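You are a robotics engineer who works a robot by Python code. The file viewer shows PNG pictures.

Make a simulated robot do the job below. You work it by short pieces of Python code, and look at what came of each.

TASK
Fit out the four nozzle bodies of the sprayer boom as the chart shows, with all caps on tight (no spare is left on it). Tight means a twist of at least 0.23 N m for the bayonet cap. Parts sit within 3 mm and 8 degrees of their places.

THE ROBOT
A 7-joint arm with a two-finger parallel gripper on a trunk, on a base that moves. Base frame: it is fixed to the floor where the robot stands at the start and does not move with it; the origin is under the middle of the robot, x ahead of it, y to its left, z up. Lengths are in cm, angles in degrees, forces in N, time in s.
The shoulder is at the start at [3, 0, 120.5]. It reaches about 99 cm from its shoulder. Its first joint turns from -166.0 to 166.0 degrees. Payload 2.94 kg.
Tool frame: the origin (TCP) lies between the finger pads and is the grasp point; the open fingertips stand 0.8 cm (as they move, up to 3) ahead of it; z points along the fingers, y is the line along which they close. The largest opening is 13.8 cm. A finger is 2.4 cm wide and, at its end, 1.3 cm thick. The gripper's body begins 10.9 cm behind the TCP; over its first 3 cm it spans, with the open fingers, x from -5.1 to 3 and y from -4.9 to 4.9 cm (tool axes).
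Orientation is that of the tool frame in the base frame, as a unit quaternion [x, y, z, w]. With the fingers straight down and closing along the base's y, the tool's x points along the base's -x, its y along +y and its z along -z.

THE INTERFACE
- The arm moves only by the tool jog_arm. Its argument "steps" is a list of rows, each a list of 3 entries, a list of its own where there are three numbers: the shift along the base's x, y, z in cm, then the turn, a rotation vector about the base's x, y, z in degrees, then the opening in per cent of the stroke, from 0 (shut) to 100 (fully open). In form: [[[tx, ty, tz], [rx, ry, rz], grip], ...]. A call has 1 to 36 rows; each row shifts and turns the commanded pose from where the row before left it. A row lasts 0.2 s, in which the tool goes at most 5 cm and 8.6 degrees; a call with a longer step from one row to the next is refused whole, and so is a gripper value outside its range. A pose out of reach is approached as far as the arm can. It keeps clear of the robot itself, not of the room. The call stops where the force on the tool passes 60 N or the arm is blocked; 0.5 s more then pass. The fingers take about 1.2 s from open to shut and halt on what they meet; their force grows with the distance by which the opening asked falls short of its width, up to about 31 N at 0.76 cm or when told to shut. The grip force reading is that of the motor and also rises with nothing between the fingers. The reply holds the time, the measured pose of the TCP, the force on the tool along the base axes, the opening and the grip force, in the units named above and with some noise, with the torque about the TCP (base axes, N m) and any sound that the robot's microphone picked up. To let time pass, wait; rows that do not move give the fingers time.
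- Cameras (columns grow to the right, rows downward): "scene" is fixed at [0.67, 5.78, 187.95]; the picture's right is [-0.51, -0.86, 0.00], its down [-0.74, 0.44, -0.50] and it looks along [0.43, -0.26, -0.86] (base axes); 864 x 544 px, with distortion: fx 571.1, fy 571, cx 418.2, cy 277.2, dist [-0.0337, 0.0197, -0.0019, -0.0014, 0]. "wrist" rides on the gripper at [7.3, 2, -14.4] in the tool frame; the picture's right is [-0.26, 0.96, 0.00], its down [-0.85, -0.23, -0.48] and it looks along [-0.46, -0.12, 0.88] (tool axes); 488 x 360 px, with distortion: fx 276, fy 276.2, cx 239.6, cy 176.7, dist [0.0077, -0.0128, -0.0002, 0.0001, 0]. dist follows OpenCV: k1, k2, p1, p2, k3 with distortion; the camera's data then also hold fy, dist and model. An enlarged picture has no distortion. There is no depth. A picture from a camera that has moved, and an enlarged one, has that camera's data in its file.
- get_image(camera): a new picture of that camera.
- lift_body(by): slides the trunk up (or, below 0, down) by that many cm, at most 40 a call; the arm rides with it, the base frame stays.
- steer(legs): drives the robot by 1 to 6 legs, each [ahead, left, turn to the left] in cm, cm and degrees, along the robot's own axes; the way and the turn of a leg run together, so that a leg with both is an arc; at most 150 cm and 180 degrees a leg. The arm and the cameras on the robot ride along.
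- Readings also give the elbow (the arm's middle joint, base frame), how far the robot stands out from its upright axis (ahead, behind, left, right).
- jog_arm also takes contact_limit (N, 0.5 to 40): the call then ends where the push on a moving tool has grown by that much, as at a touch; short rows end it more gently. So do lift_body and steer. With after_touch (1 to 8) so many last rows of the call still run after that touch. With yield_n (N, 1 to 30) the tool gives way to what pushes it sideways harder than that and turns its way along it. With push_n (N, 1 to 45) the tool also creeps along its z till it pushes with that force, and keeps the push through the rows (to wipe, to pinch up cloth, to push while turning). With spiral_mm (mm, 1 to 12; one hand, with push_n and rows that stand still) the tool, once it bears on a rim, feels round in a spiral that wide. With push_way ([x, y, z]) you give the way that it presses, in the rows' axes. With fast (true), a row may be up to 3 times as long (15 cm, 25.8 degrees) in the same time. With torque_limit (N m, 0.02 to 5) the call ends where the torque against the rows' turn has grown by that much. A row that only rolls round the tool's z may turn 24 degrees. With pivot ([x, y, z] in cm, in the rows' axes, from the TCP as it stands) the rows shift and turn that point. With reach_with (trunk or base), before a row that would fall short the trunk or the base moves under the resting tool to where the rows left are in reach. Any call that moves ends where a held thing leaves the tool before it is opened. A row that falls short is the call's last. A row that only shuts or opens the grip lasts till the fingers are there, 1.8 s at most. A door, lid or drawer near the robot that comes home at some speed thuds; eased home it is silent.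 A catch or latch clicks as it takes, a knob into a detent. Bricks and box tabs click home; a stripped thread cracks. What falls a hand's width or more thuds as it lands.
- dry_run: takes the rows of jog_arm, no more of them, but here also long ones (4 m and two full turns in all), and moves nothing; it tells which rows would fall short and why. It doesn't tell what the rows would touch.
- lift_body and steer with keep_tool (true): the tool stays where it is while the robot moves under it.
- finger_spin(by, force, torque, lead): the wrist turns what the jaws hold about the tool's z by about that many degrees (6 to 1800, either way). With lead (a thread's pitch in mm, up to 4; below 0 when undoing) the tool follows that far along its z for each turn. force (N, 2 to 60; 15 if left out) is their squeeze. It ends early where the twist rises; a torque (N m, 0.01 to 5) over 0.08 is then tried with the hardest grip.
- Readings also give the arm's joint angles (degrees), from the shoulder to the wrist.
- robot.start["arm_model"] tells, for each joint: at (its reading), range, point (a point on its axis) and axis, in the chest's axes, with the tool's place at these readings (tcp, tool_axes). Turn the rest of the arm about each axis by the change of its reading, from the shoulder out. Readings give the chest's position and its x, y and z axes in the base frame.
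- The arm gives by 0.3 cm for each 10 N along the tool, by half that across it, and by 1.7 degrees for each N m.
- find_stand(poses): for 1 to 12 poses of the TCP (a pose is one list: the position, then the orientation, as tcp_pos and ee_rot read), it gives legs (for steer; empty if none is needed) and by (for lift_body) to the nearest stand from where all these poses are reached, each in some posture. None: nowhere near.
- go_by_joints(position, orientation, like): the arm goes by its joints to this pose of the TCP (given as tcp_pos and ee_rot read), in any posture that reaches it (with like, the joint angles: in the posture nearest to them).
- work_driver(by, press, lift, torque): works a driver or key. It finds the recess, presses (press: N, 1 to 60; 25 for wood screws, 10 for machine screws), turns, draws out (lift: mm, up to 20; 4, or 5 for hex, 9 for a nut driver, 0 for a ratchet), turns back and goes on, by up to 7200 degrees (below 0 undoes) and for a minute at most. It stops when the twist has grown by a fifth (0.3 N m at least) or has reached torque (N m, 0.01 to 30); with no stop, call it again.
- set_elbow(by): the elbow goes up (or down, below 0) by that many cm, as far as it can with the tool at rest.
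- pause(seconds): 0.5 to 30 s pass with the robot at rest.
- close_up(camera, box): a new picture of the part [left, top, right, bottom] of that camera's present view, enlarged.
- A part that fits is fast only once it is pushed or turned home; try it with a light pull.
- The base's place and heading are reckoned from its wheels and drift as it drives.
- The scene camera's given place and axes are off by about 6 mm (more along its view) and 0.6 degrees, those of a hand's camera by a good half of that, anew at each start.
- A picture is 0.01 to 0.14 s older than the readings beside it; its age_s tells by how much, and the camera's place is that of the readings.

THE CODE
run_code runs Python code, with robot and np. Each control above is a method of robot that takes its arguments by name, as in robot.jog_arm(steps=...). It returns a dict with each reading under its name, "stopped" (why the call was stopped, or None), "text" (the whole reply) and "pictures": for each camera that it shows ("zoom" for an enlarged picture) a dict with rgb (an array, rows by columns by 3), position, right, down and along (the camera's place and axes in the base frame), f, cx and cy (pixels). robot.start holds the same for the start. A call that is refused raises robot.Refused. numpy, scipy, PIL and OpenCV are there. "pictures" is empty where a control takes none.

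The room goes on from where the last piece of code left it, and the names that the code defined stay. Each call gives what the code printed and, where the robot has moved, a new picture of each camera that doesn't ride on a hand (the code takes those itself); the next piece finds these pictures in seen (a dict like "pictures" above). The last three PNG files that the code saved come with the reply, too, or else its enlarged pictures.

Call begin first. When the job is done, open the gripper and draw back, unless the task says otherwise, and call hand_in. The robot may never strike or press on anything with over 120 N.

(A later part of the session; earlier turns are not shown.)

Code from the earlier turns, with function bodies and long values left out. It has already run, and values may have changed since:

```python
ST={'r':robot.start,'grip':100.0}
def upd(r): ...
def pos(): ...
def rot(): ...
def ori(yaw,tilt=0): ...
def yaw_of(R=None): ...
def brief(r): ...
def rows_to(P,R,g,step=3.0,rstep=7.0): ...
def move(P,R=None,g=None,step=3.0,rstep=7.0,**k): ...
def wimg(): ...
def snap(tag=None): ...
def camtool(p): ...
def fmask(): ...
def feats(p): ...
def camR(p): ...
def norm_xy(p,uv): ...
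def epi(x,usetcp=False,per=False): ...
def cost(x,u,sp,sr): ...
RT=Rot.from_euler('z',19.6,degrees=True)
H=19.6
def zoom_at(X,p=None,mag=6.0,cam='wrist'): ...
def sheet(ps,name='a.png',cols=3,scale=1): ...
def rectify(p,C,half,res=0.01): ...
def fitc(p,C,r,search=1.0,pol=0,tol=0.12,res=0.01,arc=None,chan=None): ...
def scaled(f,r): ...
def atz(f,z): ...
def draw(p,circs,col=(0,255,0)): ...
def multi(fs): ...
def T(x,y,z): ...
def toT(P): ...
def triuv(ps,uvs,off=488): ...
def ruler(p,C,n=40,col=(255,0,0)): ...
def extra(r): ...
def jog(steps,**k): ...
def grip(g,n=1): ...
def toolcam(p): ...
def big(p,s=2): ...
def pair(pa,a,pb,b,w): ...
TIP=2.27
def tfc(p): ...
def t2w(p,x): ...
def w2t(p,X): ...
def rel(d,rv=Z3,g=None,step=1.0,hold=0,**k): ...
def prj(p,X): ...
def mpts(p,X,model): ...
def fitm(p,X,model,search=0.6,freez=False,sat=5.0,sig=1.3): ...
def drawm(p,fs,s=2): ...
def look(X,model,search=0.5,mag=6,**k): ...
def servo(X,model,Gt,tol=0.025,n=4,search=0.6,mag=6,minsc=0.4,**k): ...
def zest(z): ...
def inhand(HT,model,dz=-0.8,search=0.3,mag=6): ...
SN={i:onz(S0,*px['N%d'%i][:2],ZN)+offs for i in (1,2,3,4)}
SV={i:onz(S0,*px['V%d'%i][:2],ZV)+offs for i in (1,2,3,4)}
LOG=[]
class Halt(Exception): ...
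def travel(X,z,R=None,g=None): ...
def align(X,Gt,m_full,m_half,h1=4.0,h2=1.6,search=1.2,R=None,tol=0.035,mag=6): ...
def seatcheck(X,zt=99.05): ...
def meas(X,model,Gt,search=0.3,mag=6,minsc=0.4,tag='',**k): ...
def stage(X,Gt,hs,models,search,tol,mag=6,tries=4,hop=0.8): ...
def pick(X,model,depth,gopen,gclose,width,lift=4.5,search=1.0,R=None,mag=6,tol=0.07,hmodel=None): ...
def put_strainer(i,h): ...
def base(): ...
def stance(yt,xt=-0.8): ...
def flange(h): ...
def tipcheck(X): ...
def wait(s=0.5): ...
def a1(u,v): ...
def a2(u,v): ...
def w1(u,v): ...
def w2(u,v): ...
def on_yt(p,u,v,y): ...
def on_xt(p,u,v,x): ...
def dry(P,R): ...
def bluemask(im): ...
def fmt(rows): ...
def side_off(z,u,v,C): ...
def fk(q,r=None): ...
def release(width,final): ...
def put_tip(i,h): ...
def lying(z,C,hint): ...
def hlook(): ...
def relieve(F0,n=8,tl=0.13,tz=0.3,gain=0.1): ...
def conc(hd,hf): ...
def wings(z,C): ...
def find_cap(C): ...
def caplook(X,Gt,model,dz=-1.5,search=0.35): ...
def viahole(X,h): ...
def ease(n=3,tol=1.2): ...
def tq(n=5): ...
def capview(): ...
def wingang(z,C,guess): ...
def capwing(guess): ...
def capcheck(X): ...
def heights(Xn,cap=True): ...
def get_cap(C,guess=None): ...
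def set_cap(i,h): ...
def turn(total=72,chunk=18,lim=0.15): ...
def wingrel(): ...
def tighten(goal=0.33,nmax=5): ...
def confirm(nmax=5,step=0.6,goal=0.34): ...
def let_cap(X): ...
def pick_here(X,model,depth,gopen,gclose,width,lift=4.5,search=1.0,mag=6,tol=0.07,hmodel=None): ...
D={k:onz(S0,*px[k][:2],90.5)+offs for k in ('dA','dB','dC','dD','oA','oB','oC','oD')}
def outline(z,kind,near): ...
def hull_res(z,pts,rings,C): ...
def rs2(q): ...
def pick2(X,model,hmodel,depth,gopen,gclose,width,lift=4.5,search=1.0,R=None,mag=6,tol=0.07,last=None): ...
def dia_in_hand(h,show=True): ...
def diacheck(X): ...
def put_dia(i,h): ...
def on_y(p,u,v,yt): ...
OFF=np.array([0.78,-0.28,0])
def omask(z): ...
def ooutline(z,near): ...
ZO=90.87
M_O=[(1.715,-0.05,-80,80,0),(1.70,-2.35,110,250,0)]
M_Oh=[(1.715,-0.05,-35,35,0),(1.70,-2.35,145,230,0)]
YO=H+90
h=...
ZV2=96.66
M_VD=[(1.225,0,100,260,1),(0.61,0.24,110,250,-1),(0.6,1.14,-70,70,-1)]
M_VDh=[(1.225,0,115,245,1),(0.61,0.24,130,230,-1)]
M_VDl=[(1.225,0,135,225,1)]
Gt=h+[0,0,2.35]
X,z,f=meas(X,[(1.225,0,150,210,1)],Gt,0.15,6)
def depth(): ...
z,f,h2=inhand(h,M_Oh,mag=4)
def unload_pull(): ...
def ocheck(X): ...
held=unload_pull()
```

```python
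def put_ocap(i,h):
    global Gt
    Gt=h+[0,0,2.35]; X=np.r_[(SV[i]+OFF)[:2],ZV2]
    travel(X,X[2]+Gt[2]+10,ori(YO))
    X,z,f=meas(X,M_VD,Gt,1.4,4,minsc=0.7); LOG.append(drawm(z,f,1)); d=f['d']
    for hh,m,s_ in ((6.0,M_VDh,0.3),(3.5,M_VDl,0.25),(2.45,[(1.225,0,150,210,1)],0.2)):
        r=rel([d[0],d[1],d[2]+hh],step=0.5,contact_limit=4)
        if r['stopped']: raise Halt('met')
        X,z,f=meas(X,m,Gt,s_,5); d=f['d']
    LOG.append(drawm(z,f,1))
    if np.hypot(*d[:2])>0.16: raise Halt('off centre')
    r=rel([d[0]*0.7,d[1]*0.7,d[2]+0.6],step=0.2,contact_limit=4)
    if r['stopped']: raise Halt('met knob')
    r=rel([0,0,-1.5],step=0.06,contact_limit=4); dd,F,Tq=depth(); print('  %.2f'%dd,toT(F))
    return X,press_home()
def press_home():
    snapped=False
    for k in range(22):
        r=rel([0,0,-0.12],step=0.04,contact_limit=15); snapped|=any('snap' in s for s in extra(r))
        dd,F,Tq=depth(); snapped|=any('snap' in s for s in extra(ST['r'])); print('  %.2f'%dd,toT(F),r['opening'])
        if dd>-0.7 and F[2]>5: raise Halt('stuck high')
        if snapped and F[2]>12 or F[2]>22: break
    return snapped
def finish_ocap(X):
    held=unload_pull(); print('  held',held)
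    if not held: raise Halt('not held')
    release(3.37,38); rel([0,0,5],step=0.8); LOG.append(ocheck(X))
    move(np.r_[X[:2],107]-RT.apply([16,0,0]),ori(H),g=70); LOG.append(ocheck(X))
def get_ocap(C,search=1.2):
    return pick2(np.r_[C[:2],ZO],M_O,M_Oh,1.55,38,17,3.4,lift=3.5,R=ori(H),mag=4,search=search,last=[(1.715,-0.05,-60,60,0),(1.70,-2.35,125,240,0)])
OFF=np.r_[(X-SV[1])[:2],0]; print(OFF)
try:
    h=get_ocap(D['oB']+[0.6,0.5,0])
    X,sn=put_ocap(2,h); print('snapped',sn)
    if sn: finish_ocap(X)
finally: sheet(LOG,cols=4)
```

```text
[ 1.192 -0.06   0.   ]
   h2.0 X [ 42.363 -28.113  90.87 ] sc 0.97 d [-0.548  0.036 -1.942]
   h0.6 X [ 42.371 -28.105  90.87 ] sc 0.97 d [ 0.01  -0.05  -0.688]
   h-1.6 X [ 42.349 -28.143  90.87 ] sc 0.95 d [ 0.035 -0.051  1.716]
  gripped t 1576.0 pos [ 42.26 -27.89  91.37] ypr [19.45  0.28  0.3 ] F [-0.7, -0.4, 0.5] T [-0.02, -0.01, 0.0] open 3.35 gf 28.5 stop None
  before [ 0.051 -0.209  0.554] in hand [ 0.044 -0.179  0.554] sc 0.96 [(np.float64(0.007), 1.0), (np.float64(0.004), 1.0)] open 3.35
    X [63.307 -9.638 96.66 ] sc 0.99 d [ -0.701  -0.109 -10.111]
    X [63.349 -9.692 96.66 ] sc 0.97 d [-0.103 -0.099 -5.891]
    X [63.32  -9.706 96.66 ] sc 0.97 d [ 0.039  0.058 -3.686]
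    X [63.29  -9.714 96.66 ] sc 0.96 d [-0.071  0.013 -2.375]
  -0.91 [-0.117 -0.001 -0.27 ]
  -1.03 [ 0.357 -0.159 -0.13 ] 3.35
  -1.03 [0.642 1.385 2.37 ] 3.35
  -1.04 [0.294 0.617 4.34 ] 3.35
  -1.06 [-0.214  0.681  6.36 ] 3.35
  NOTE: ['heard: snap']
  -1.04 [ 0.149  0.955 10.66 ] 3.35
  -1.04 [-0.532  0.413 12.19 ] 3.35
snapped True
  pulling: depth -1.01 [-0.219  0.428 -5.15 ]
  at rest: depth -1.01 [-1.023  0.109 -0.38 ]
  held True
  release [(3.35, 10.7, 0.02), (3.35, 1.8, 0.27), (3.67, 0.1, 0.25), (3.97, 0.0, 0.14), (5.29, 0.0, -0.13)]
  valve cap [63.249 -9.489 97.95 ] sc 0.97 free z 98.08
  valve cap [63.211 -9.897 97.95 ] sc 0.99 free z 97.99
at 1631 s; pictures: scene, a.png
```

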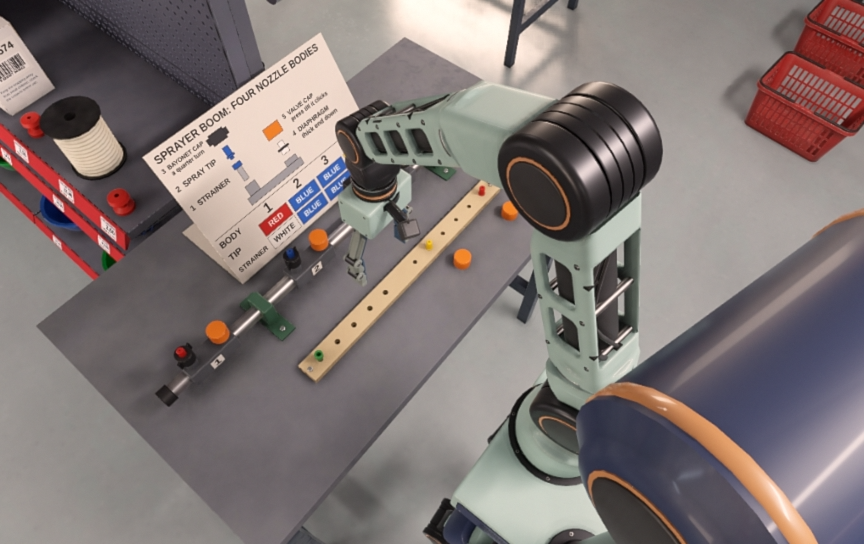

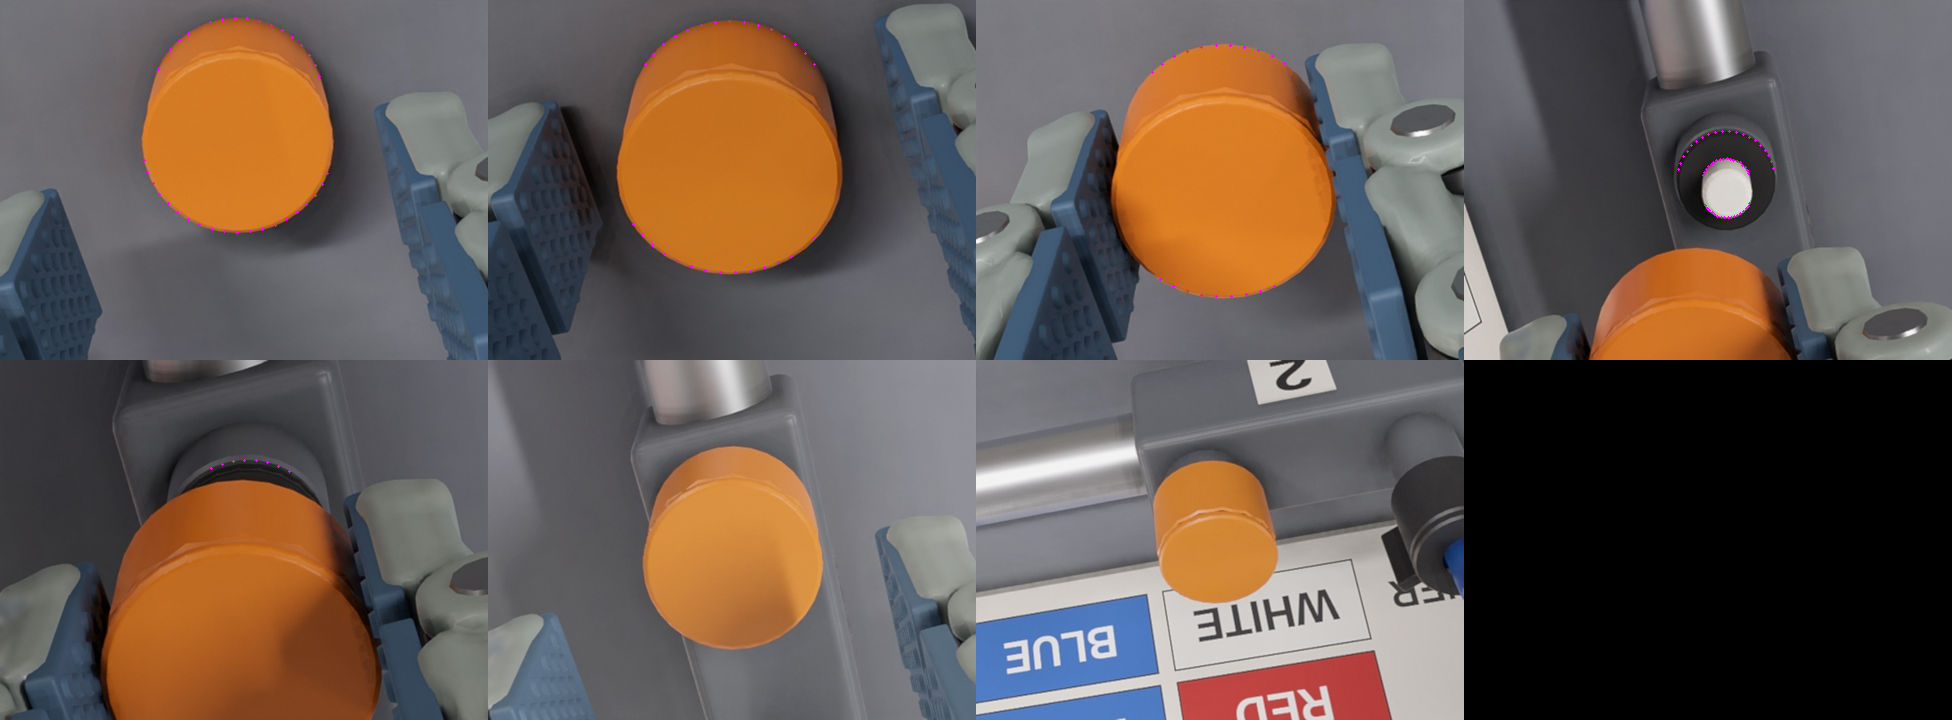

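```python
stance(-50.5,-1.8)
travel(SV[3],112,ori(H),g=70); wait()
z,f=look(np.r_[SV[3][:2],ZV2],M_VD,2.0,3); print(f['C'],f['score']); OFF=np.r_[(f['C']-SV[3])[:2],0]; print(OFF)
if f['score']<0.8: raise Halt('socket')
try:
    h=get_ocap(D['oC']+OFF+[-0.3,0.35,0],search=1.3)
    X,sn=put_ocap(3,h); print('snapped',sn)
    if sn: finish_ocap(X)
finally: sheet(LOG,cols=4)
```

```text
base (array([ -1.858, -50.291]), 18.8) [] t 1635.9 pos [ 56.3  -39.06 109.81] ypr [19.34  0.38  0.17] F [0.4, 0.6, 0.3] T [-0.04, -0.01, 0.0] open 9.66 gf 0.0 stop None
[ 70.754 -33.238  96.66 ] 0.9828878011892607
[0.094 0.002 0.   ]
   h2.0 X [ 48.182 -33.168  90.87 ] sc 0.97 d [-0.387  0.547 -1.838]
   h0.6 X [ 48.251 -33.185  90.87 ] sc 0.98 d [ 0.042  0.07  -0.539]
   h-1.6 X [ 48.318 -33.052  90.87 ] sc 0.97 d [-0.056 -0.001  1.587]
  gripped t 1649.0 pos [ 48.32 -33.05  91.51] ypr [19.34  0.26  0.19] F [0.5, -0.1, 0.1] T [0.01, -0.03, 0.0] open 3.36 gf 28.9 stop None
  before [ 0.119 -0.141  0.684] in hand [ 0.089 -0.176  0.684] sc 0.93 [(np.float64(0.005), 1.0), (np.float64(0.002), 1.0)] open 3.36
    X [ 70.947 -33.223  96.66 ] sc 1.00 d [ -0.06    0.049 -10.183]
    X [ 70.916 -33.32   96.66 ] sc 1.00 d [ 0.064  0.111 -6.023]
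    X [ 71.022 -33.131  96.66 ] sc 1.00 d [-0.073 -0.044 -3.509]
    X [ 71.057 -33.268  96.66 ] sc 1.00 d [ 0.036 -0.047 -2.425]
  -0.96 [0.395 0.273 0.07 ]
  -1.00 [ 0.525  0.312 -0.17 ] 3.36
  -1.04 [ 1.885  1.091 -0.2  ] 3.36
  -1.17 [ 1.544 -0.73   4.48 ] 3.36
  -1.18 [0.309 0.569 6.47 ] 3.36
  -1.04 [-1.149  1.036  8.61 ] 3.36
  NOTE: ['heard: snap']
  -1.07 [-0.453  0.756 10.43 ] 3.36
  -1.08 [ 0.047 -0.792 13.96 ] 3.36
snapped True
  pulling: depth -1.00 [-0.309  0.534 -5.14 ]
  at rest: depth -0.96 [ 1.444 -1.937 -0.59 ]
  held True
  NOTE: ['heard: pop']
  NOTE: ['heard: snap']
  release [(3.36, 11.0, -0.34), (3.36, 0.0, 0.07), (3.68, 0.0, -0.37), (3.97, 0.0, 0.24), (5.27, 0.0, 0.12)]
  valve cap [ 70.905 -33.22   97.95 ] sc 0.98 free z 98.06
  valve cap [ 70.804 -33.42   97.95 ] sc 0.97 free z 98.04
at 1707 s; pictures: scene, a.png
```

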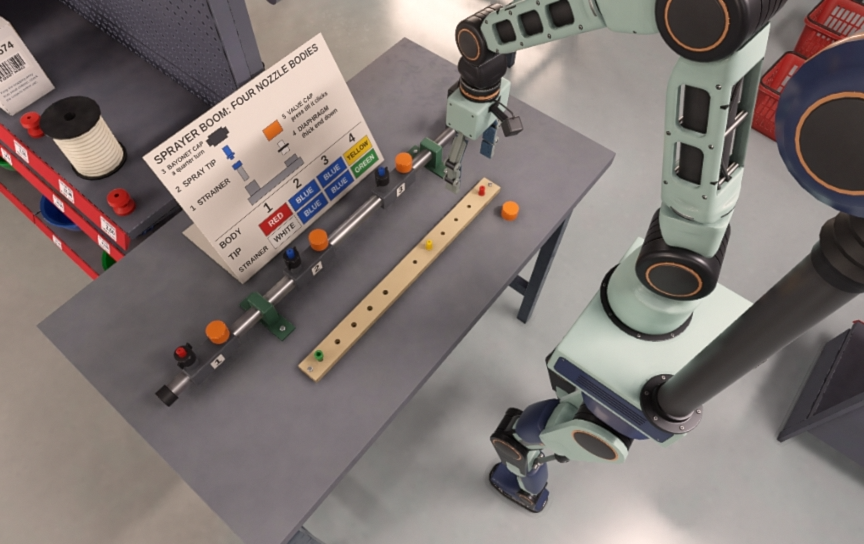

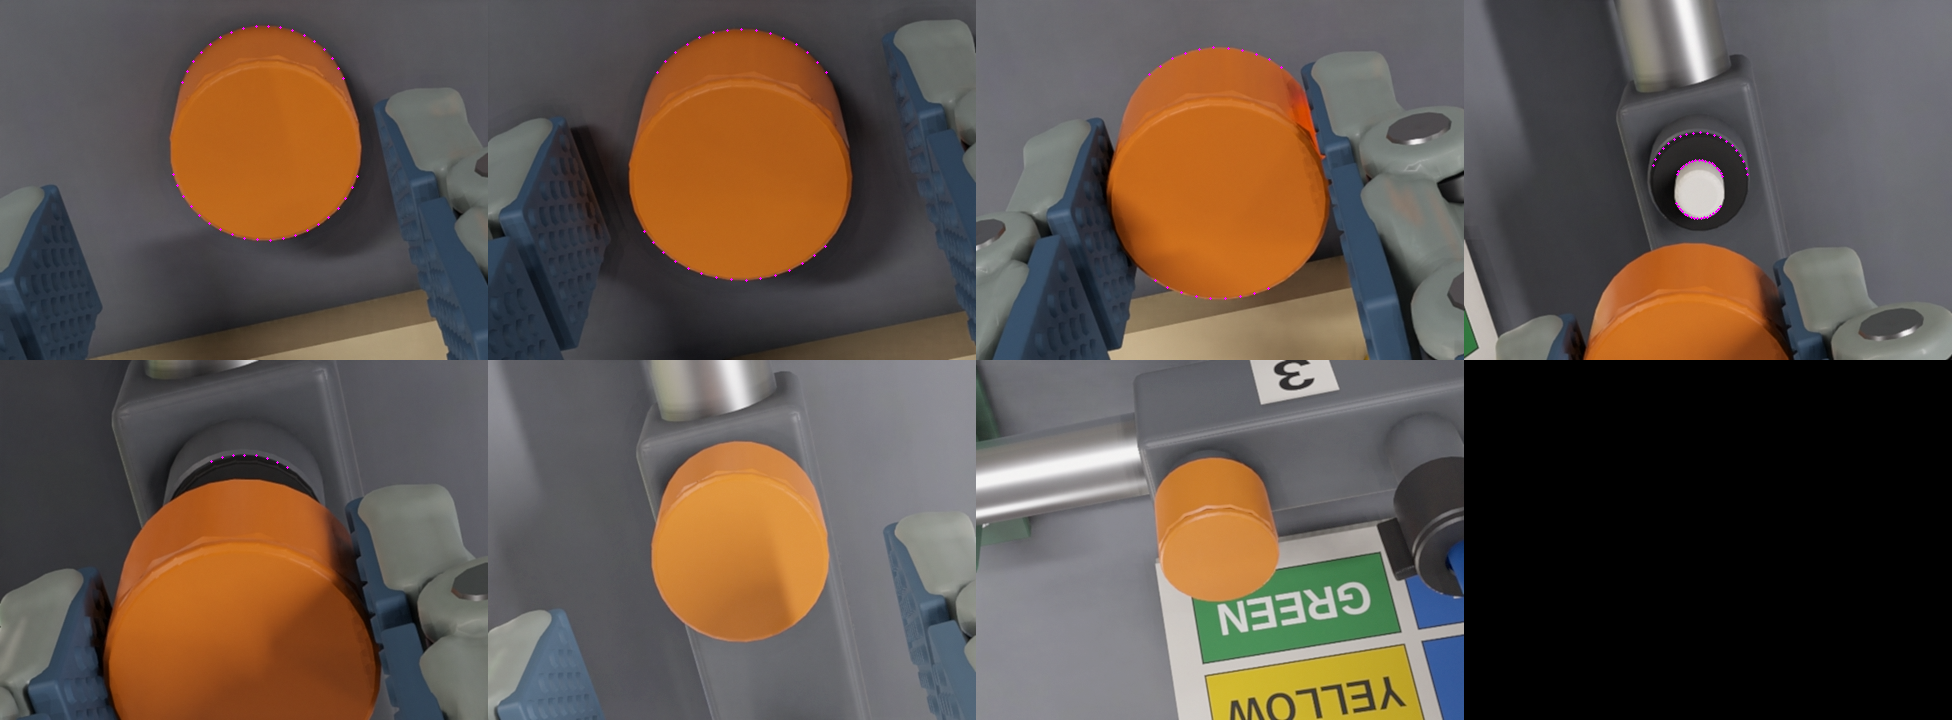

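```python
X3=X.copy(); OFF=np.r_[(X-SV[3])[:2],0]-[0.25,0,0]
try:
    h=get_ocap(D['oD']+[-0.9,0.7,0],search=1.3)
    X,sn=put_ocap(4,h); print('snapped',sn)
finally: sheet(LOG,cols=3)
```

```text
h2.0 X [ 52.808 -48.675  90.87 ] sc 0.96 d [-0.223  0.075 -2.092]
   h0.6 X [ 52.771 -48.597  90.87 ] sc 0.97 d [ 0.034  0.051 -0.543]
   h-1.6 X [ 52.754 -48.657  90.87 ] sc 0.98 d [0.033 0.046 1.466]
  gripped t 1716.5 pos [ 52.79 -48.48  91.7 ] ypr [19.58 -0.17 -0.32] F [-0.1, -0.8, 0.4] T [0.04, -0.03, -0.02] open 3.38 gf 27.5 stop None
  before [ 0.013 -0.133  0.804] in hand [ 0.007 -0.182  0.804] sc 0.97 [(np.float64(0.003), 1.0), (np.float64(0.002), 1.0)] open 3.38
    X [ 78.561 -57.043  96.66 ] sc 0.99 d [ -0.448  -0.115 -10.046]
    X [ 78.709 -56.913  96.66 ] sc 0.98 d [-0.004 -0.088 -6.039]
    X [ 78.662 -56.959  96.66 ] sc 0.97 d [-0.031 -0.06  -3.519]
    X [ 78.686 -56.921  96.66 ] sc 0.97 d [-0.103 -0.015 -2.397]
  -0.76 [ 0.261  0.226 -0.18 ]
  -0.99 [ 1.04  -0.806 -0.35 ] 3.38
  -0.99 [ 0.481 -0.32   2.44 ] 3.38
  -1.00 [0.065 0.094 4.48 ] 3.38
  -1.01 [1.337 0.416 6.13 ] 3.38
  -1.00 [ 0.131 -0.079  7.81 ] 3.38
  NOTE: ['heard: snap']
  -1.06 [-0.153  0.553 11.7  ] 3.38
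  -1.06 [-0.947  0.38  13.09 ] 3.38
snapped True
at 1752 s; pictures: scene, a.png
```

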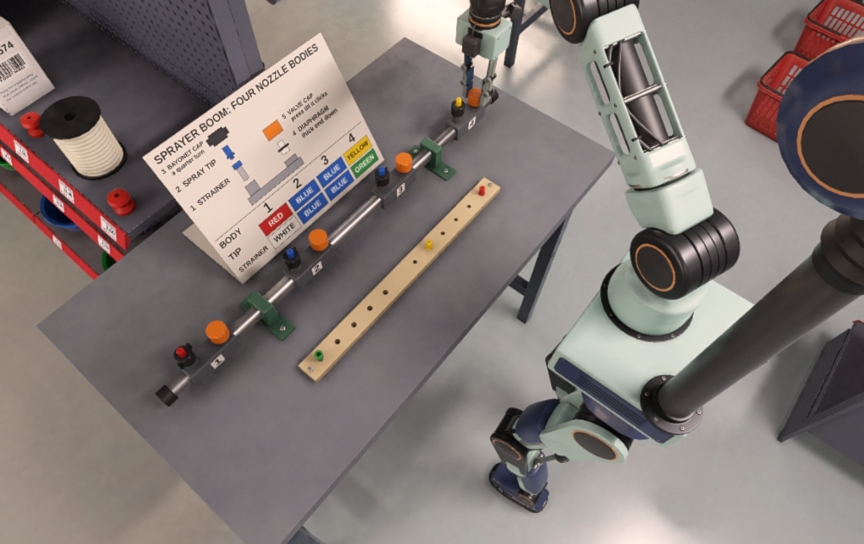

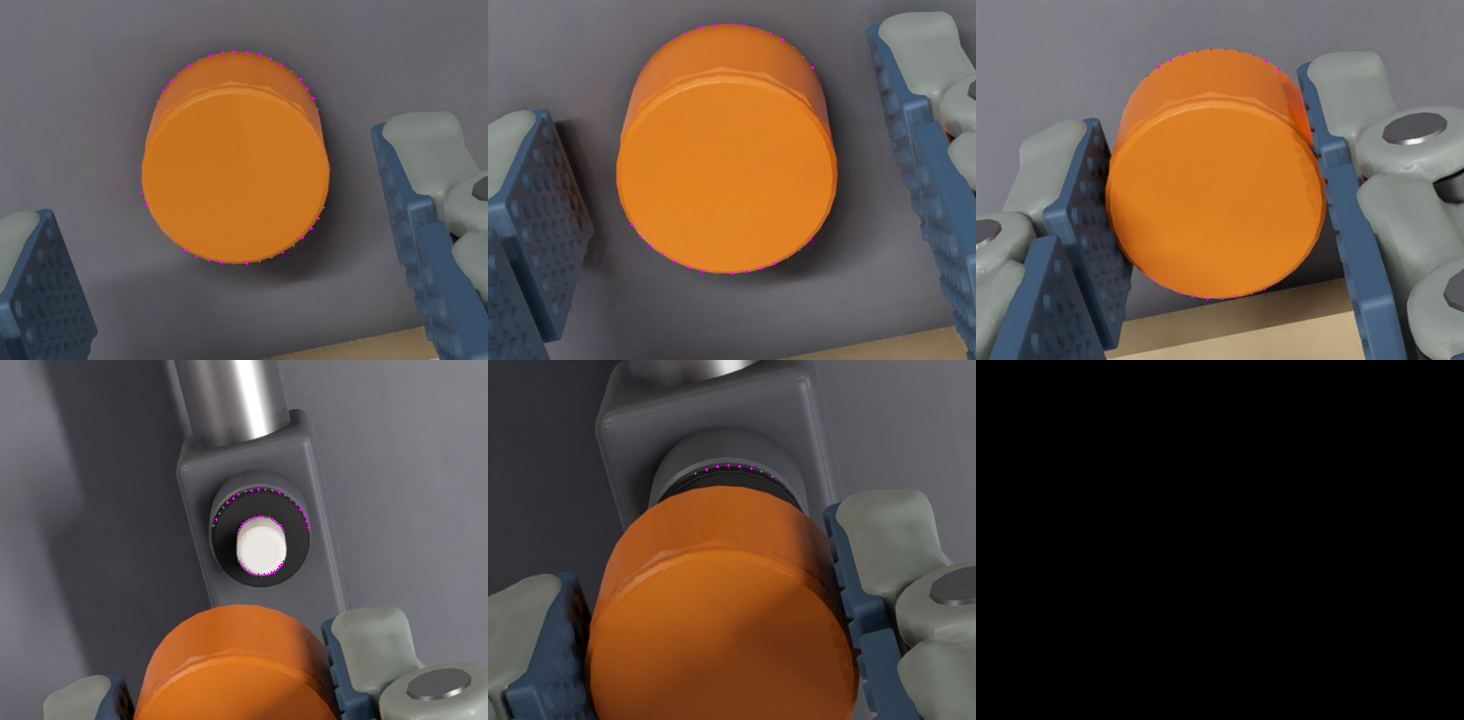

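```python
LOG.clear()
def gentle_pull():
    Fs=[]
    for k in range(16):
        F=np.array(wait(0.8)['mean force']); Fs.append(round(F[2],1))
        if F[2]<-1.5: break
        rel([F[0]*0.006,F[1]*0.006,float(np.clip((F[2]+1.0)*0.018,0.04,0.2))],step=0.04)
    dd,F,Tq=depth(); print('  Fz',Fs,'depth %.2f'%dd); held=F[2]<-1.0
    for k in range(6):
        rel([F[0]*0.01,F[1]*0.01,-0.06],step=0.03); F=np.array(wait(0.8)['mean force'])
        if F[2]>0.5: break
    print('  at rest',toT(F)); return held
held=gentle_pull(); print(held)
if held:
    release(3.38,38); rel([0,0,5],step=0.8); LOG.append(ocheck(X))
    move(np.r_[X[:2],107]-RT.apply([16,0,0]),ori(H),g=70); LOG.append(ocheck(X)); sheet(LOG,cols=2,scale=1.5)
X4=X.copy()
```

```text
Fz [np.float64(12.8), np.float64(11.0), np.float64(7.6), np.float64(6.1), np.float64(2.5), np.float64(2.6), np.float64(-0.1), np.float64(-2.7)] depth -0.95
  at rest [-0.198 -0.078  2.13 ]
True
  release [(3.38, 10.0, 2.58), (3.38, 0.8, 0.0), (3.66, 0.0, 0.39), (4.02, 0.1, -0.15), (5.29, 0.1, -0.45)]
  valve cap [ 78.691 -57.034  97.95 ] sc 0.98 free z 98.01
  valve cap [ 78.649 -57.104  97.95 ] sc 0.96 free z 98.06
at 1780 s; pictures: scene, a.png
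```

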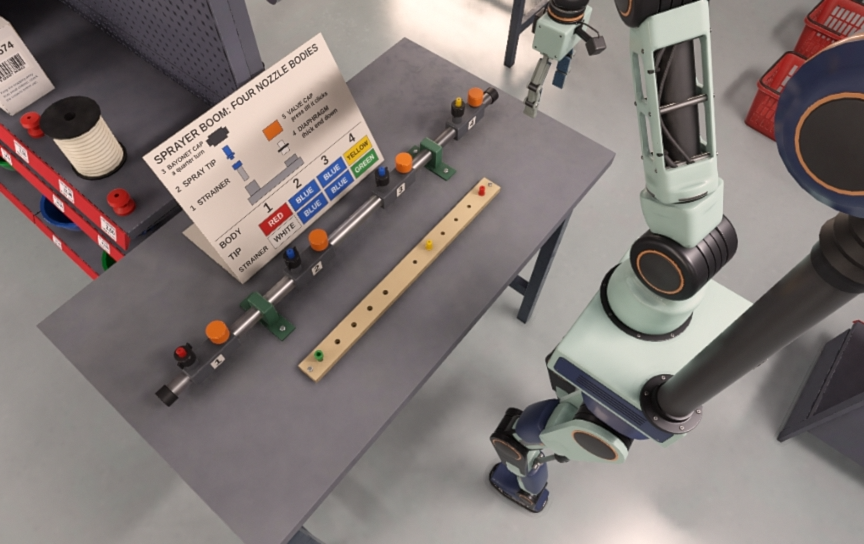

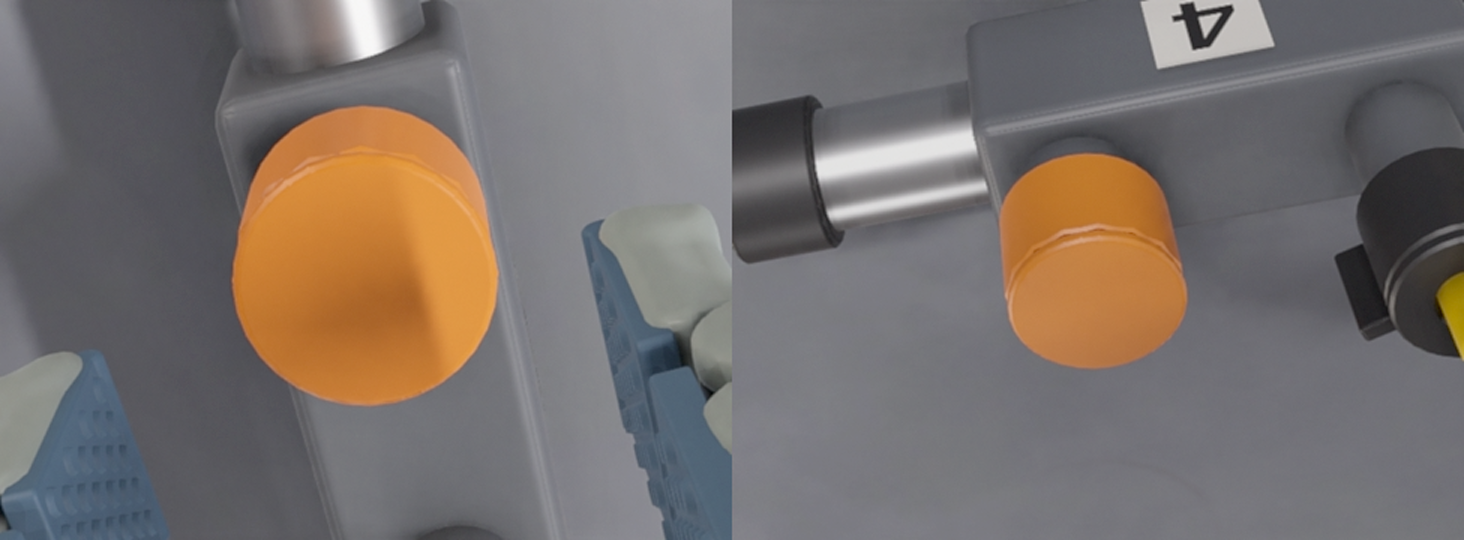

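```python
LOG.clear(); X=np.r_[X3[:2],98.0]
travel(X,X[2]+TIP+3.5,ori(YO),g=38)
Gp=np.r_[0.06,-0.18,TIP]
X,z,f=stage(X,Gp,[3.5,0.6,-1.4],[M_O,M_O,[(1.715,-0.05,-60,60,0),(1.70,-2.35,125,240,0)]],0.6,0.05,4)
h=w2t(z,t2w(z,Gp)+f['d']); Gt=h+[0,0,2.35]
grip(27.5); r=grip(23.0); r=wait(1); print(brief(r),r['mean force'])
Fs=[]
for k in range(6):
    F=np.array(wait(0.8)['mean force']); Fs.append(float(F[2]))
    if F[2]<-1.3: break
    rel([0,0,0.05],step=0.05)
dd,F,Tq=depth(); print(Fs,'depth %.2f'%dd,F)
grip(26); grip(29); grip(38); wait(); rel([0,0,4],step=0.8); LOG.append(ocheck(X)); sheet(LOG,cols=3)
```

```text
h3.5 X [ 70.889 -33.205  98.   ] sc 0.98 d [-0.402 -0.075 -3.381]
   h0.6 X [ 70.968 -33.187  98.   ] sc 0.97 d [ 0.062  0.026 -0.7  ]
   h-1.4 X [ 70.925 -33.204  98.   ] sc 0.98 d [-0.105 -0.065  1.534]
   again X [ 71.003 -33.27   98.   ] sc 0.96 d [-0.     0.06   1.301]
   again X [ 70.916 -33.175  98.   ] sc 0.95 d [ 0.067 -0.06   1.419]
   again X [ 70.917 -33.091  98.   ] sc 0.97 d [0.072 0.132 1.358]
   again X [ 70.951 -33.257  98.   ] sc 0.98 d [-0.188 -0.095  1.454]
  NOTE: ['heard: pop']
t 1800.9 pos [ 70.93 -33.26  98.7 ] ypr [109.54   0.55  -0.18] F [-2.0, -1.2, -0.2] T [-0.05, 0.06, 0.01] open 3.37 gf 8.6 stop None [-2.18, -1.45, 0.33]
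[0.15, -0.31, 0.01, -0.16, 0.2, 0.1] depth -0.60 [-0.44  0.03 -0.12]
  valve cap [ 70.919 -33.264  97.95 ] sc 0.97 free z 98.05
at 1813 s; pictures: scene, a.png
```

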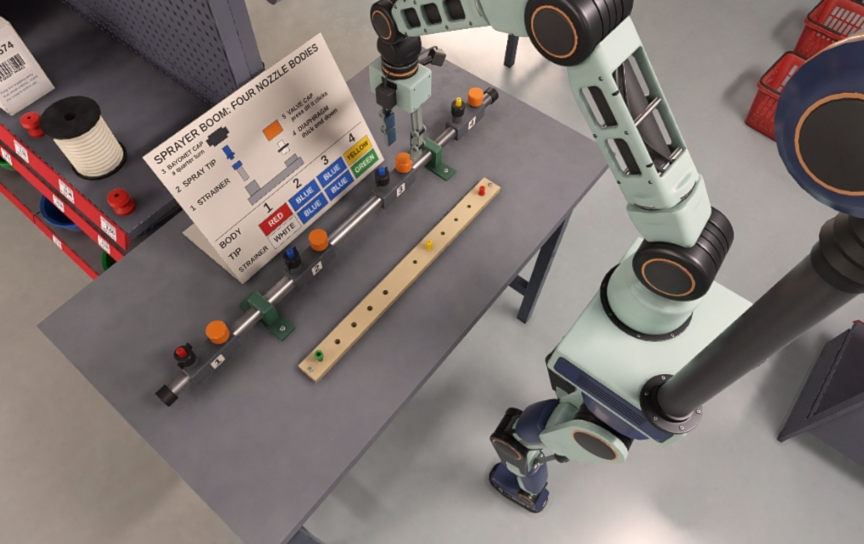

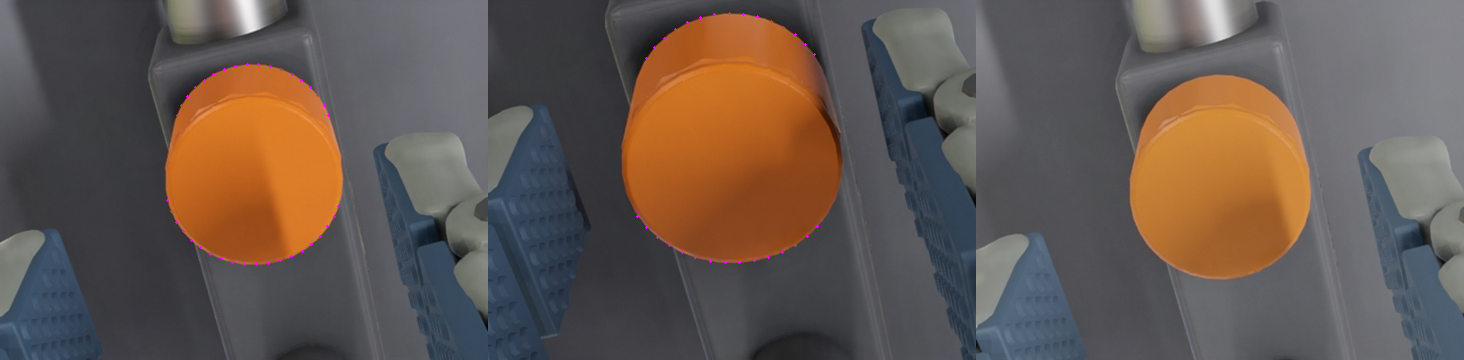

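```python
LOG.clear(); SND=[]
def ear(r):
    for s_ in extra(r):
        if 'heard' in s_: SND.append(s_)
    return r
rel([0,0,1.5],step=0.7); grip(2); wait()
M_Ot=[(1.715,-0.05,-20,20,0),(1.70,-2.35,125,240,0)]
X,z,f=meas(X,M_Ot,Gp,0.4,4); d=f['d']; LOG.append(drawm(z,f,1))
r=rel([d[0],d[1],d[2]+0.9],step=0.4,contact_limit=4)
X,z,f=meas(X,[(1.70,-2.35,135,230,0)],Gp,0.3,4); d=f['d']; LOG.append(drawm(z,f,1))
r=rel([d[0]*0.7,d[1]*0.7,-1.2],step=0.06,contact_limit=3); print(brief(r))
for k in range(12):
    r=ear(rel([0,0,-0.1],step=0.04,contact_limit=15)); r=ear(wait(0.8)); F=np.array(r['mean force']); print('  z %.2f'%pos()[2],toT(F))
    if (SND and F[2]>12) or F[2]>20: break
print(SND); sheet(LOG,cols=2,scale=1.3)
```

```text
X [ 71.078 -33.17   98.   ] sc 0.77 d [-0.055 -0.05  -4.38 ]
    X [ 70.977 -33.157  98.   ] sc 0.99 d [ 0.008  0.081 -1.026]
  NOTE: ["stopped in row 17: the force on the tool changed by as much as was asked; the commanded pose now lies on the row's line, as far along as the tool got"]
t 1822.3 pos [ 70.87 -33.19 100.31] ypr [109.54   0.39  -0.15] F [-0.8, 0.3, 1.7] T [0.04, 0.03, 0.02] open 0.19 gf 0.1 stop stopped in row 17: the force on the tool changed by as much as was asked; the commanded pose now lies on the row's line, as far along as the tool got
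  z 100.17 [-0.419 -0.074  1.69 ]
  z 100.17 [-0.169 -0.088  1.3  ]
  z 100.22 [0.867 0.349 4.3  ]
  z 100.21 [-0.42  -0.286  4.38 ]
  z 100.20 [-0.591 -0.14   8.29 ]
  z 100.20 [-0.43   0.164  7.79 ]
  NOTE: ['heard: snap']
  z 100.21 [ 0.144  0.554 10.06 ]
  z 100.20 [-1.149  0.261 11.92 ]
  z 100.20 [-1.333 -0.226 13.71 ]
['heard: snap']
at 1837 s; pictures: scene, a.png
```

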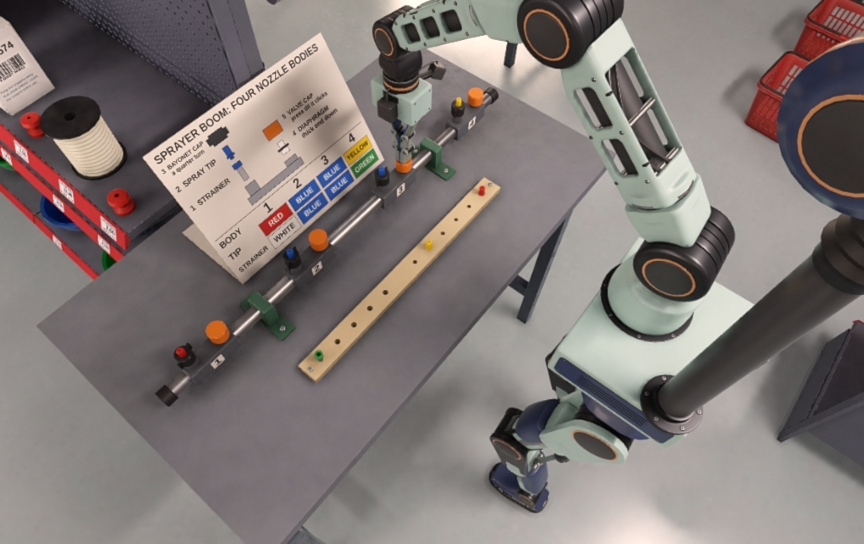

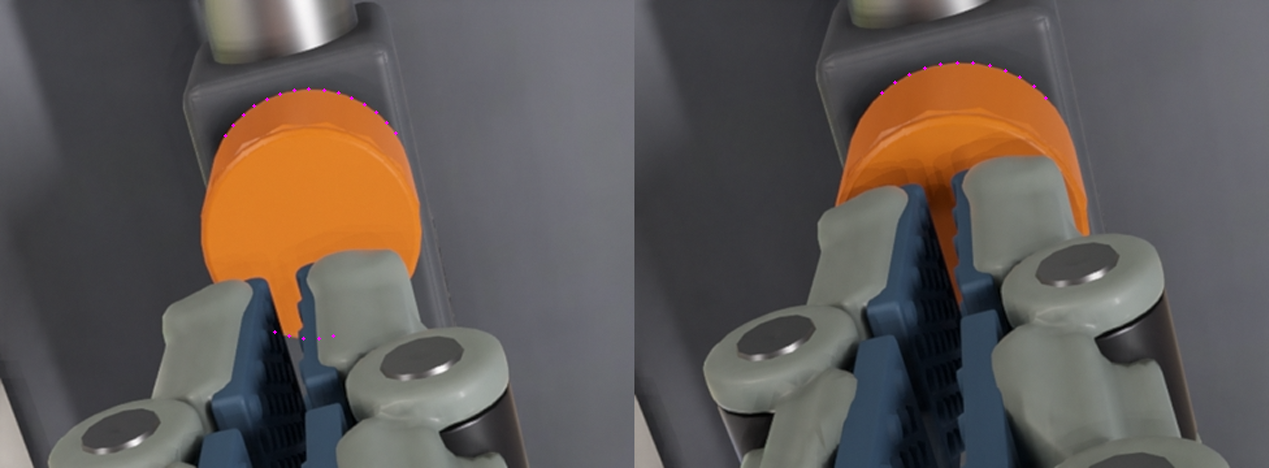

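```python
def lift_off():
    SND.clear(); ear(rel([0,0,1.2],step=0.06)); ear(wait(1)); ear(rel([0,0,4],step=0.8)); ear(wait(0.5)); print('  sounds on leaving',SND); return not SND
def top_press(X):
    X=np.r_[X[:2],98.0]; SND.clear()
    travel(X,X[2]+TIP+5.0,ori(YO),g=2)
    X,z,f=meas(X,M_Ot,Gp,1.0,4,minsc=0.6); d=f['d']; LOG.append(drawm(z,f,1))
    r=rel([d[0],d[1],d[2]+0.9],step=0.4,contact_limit=4)
    X,z,f=meas(X,[(1.70,-2.35,135,230,0)],Gp,0.3,4); d=f['d']
    if np.hypot(*d[:2])>0.25: raise Halt('off')
    r=ear(rel([d[0]*0.7,d[1]*0.7,-1.2],step=0.06,contact_limit=3)); out=[]
    for k in range(14):
        r=ear(rel([0,0,-0.12],step=0.04,contact_limit=15)); r=ear(wait(0.8)); F=np.array(r['mean force']); out.append((round(float(pos()[2]),2),round(float(F[2]),1)))
        if F[2]>14: break
    print('  pressed',out,'sounds',SND); return lift_off()
LOG.clear(); ok=lift_off()
if ok: ok=top_press(X4)
if ok: ok=top_press(SV[2]+[0.3,0.15,0])
sheet(LOG,cols=2,scale=1.3)
```

```text
NOTE: ['stopped in row 15: the held thing left the tool; the commanded pose is now the measured one']
  sounds on leaving []
    X [ 78.75  -57.069  98.   ] sc 0.76 d [-0.113 -0.094 -4.943]
    X [ 78.67  -56.816  98.   ] sc 0.99 d [-0.131  0.005 -0.93 ]
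  NOTE: ["stopped in row 17: the force on the tool changed by as much as was asked; the commanded pose now lies on the row's line, as far along as the tool got"]
  pressed [(100.3, 1.9), (100.29, 4.2), (100.29, 5.6), (100.28, 9.7), (100.28, 9.5), (100.27, 12.7), (100.27, 16.1)] sounds []
  NOTE: ['stopped in row 17: the held thing left the tool; the commanded pose is now the measured one']
  sounds on leaving []
    X [63.228 -9.415 98.   ] sc 0.76 d [ 0.268 -0.259 -5.057]
    X [63.295 -9.401 98.   ] sc 0.99 d [ 0.123 -0.054 -0.858]
  NOTE: ["stopped in row 20: the force on the tool changed by as much as was asked; the commanded pose now lies on the row's line, as far along as the tool got"]
  pressed [(100.26, 2.0), (100.25, 4.4), (100.25, 6.0), (100.24, 7.5), (100.24, 9.3), (100.19, 13.0), (100.19, 14.7)] sounds []
  NOTE: ['stopped in row 17: the held thing left the tool; the commanded pose is now the measured one']
  sounds on leaving []
at 1905 s; pictures: scene, a.png
```

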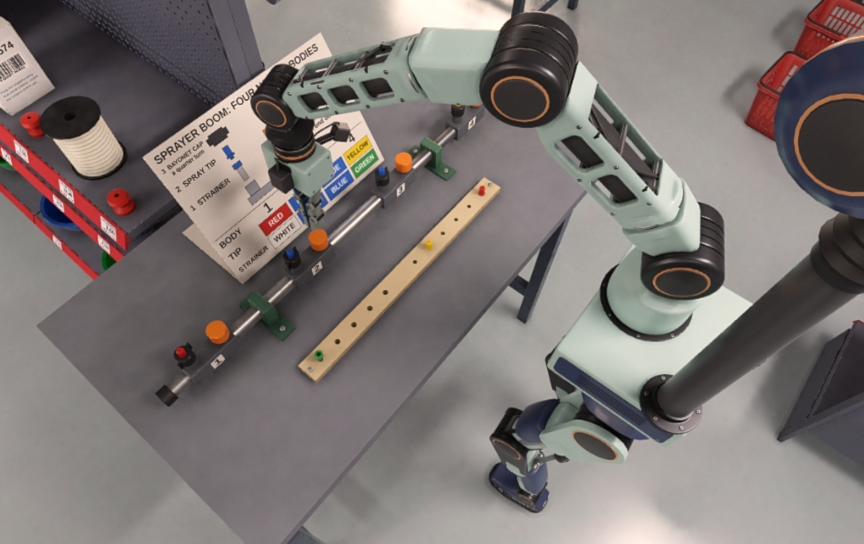

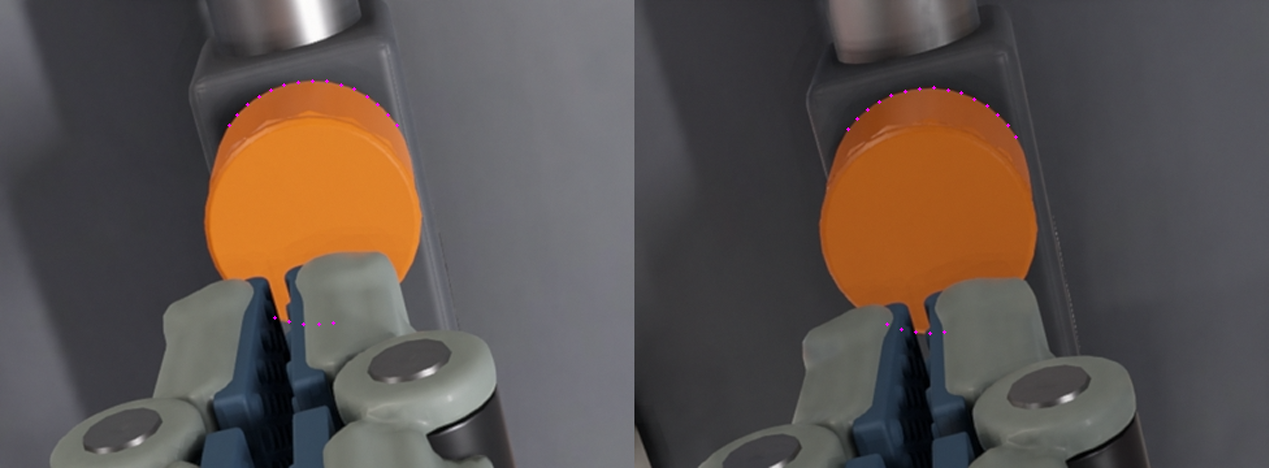

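```python
FIN={}
def side_view(i):
    C=(SN[i]+SV[i])/2+OFF; C[2]=97.5
    travel(C-RT.apply([19,0,0]),107,ori(H),g=100); p=snap(); z=zoom_at(C,p,2.6)
    z['rgb']=np.clip(255*(z['rgb']/255.)**0.7,0,255).astype(np.uint8); FIN[i]=z['rgb'][::-1,::-1]
for i in (2,3,4): side_view(i)
stance(-26,-1.5)
travel(SV[1]+[0.8,0,0],112,ori(H),g=70); wait()
z,f=look(np.r_[SV[1][:2]+[0.8,0],98.0],M_O,2.0,3); print(f['C'],f['score']); OFF=np.r_[(f['C']-SV[1])[:2],0]
LOG.clear()
if f['score']>0.8: ok=top_press(f['C'])
side_view(1)
sheet([FIN[i] for i in (1,2,3,4)],cols=2,scale=1.9)
```

```text
base (array([ -1.462, -25.868]), 18.7) [] t 1924.7 pos [ 48.52 -15.92 109.95] ypr [19.81 -0.06 -0.34] F [0.2, 0.5, -0.1] T [-0.04, 0.02, -0.01] open 13.80 gf 0.1 stop None
[55.387 13.828 98.   ] 0.9887971284643821
    X [55.567 13.806 98.   ] sc 0.77 d [-0.041  0.271 -4.826]
    X [55.546 13.964 98.   ] sc 0.99 d [-0.069 -0.044 -1.108]
  NOTE: ["stopped in row 19: the force on the tool changed by as much as was asked; the commanded pose now lies on the row's line, as far along as the tool got"]
  pressed [(100.35, 1.2), (100.35, 2.6), (100.17, 6.0), (100.17, 5.9), (100.16, 8.1), (100.15, 11.3), (100.15, 11.1), (100.14, 14.7)] sounds []
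  NOTE: ['stopped in row 18: the held thing left the tool; the commanded pose is now the measured one']
  sounds on leaving []
at 1966 s; pictures: scene, a.png
```

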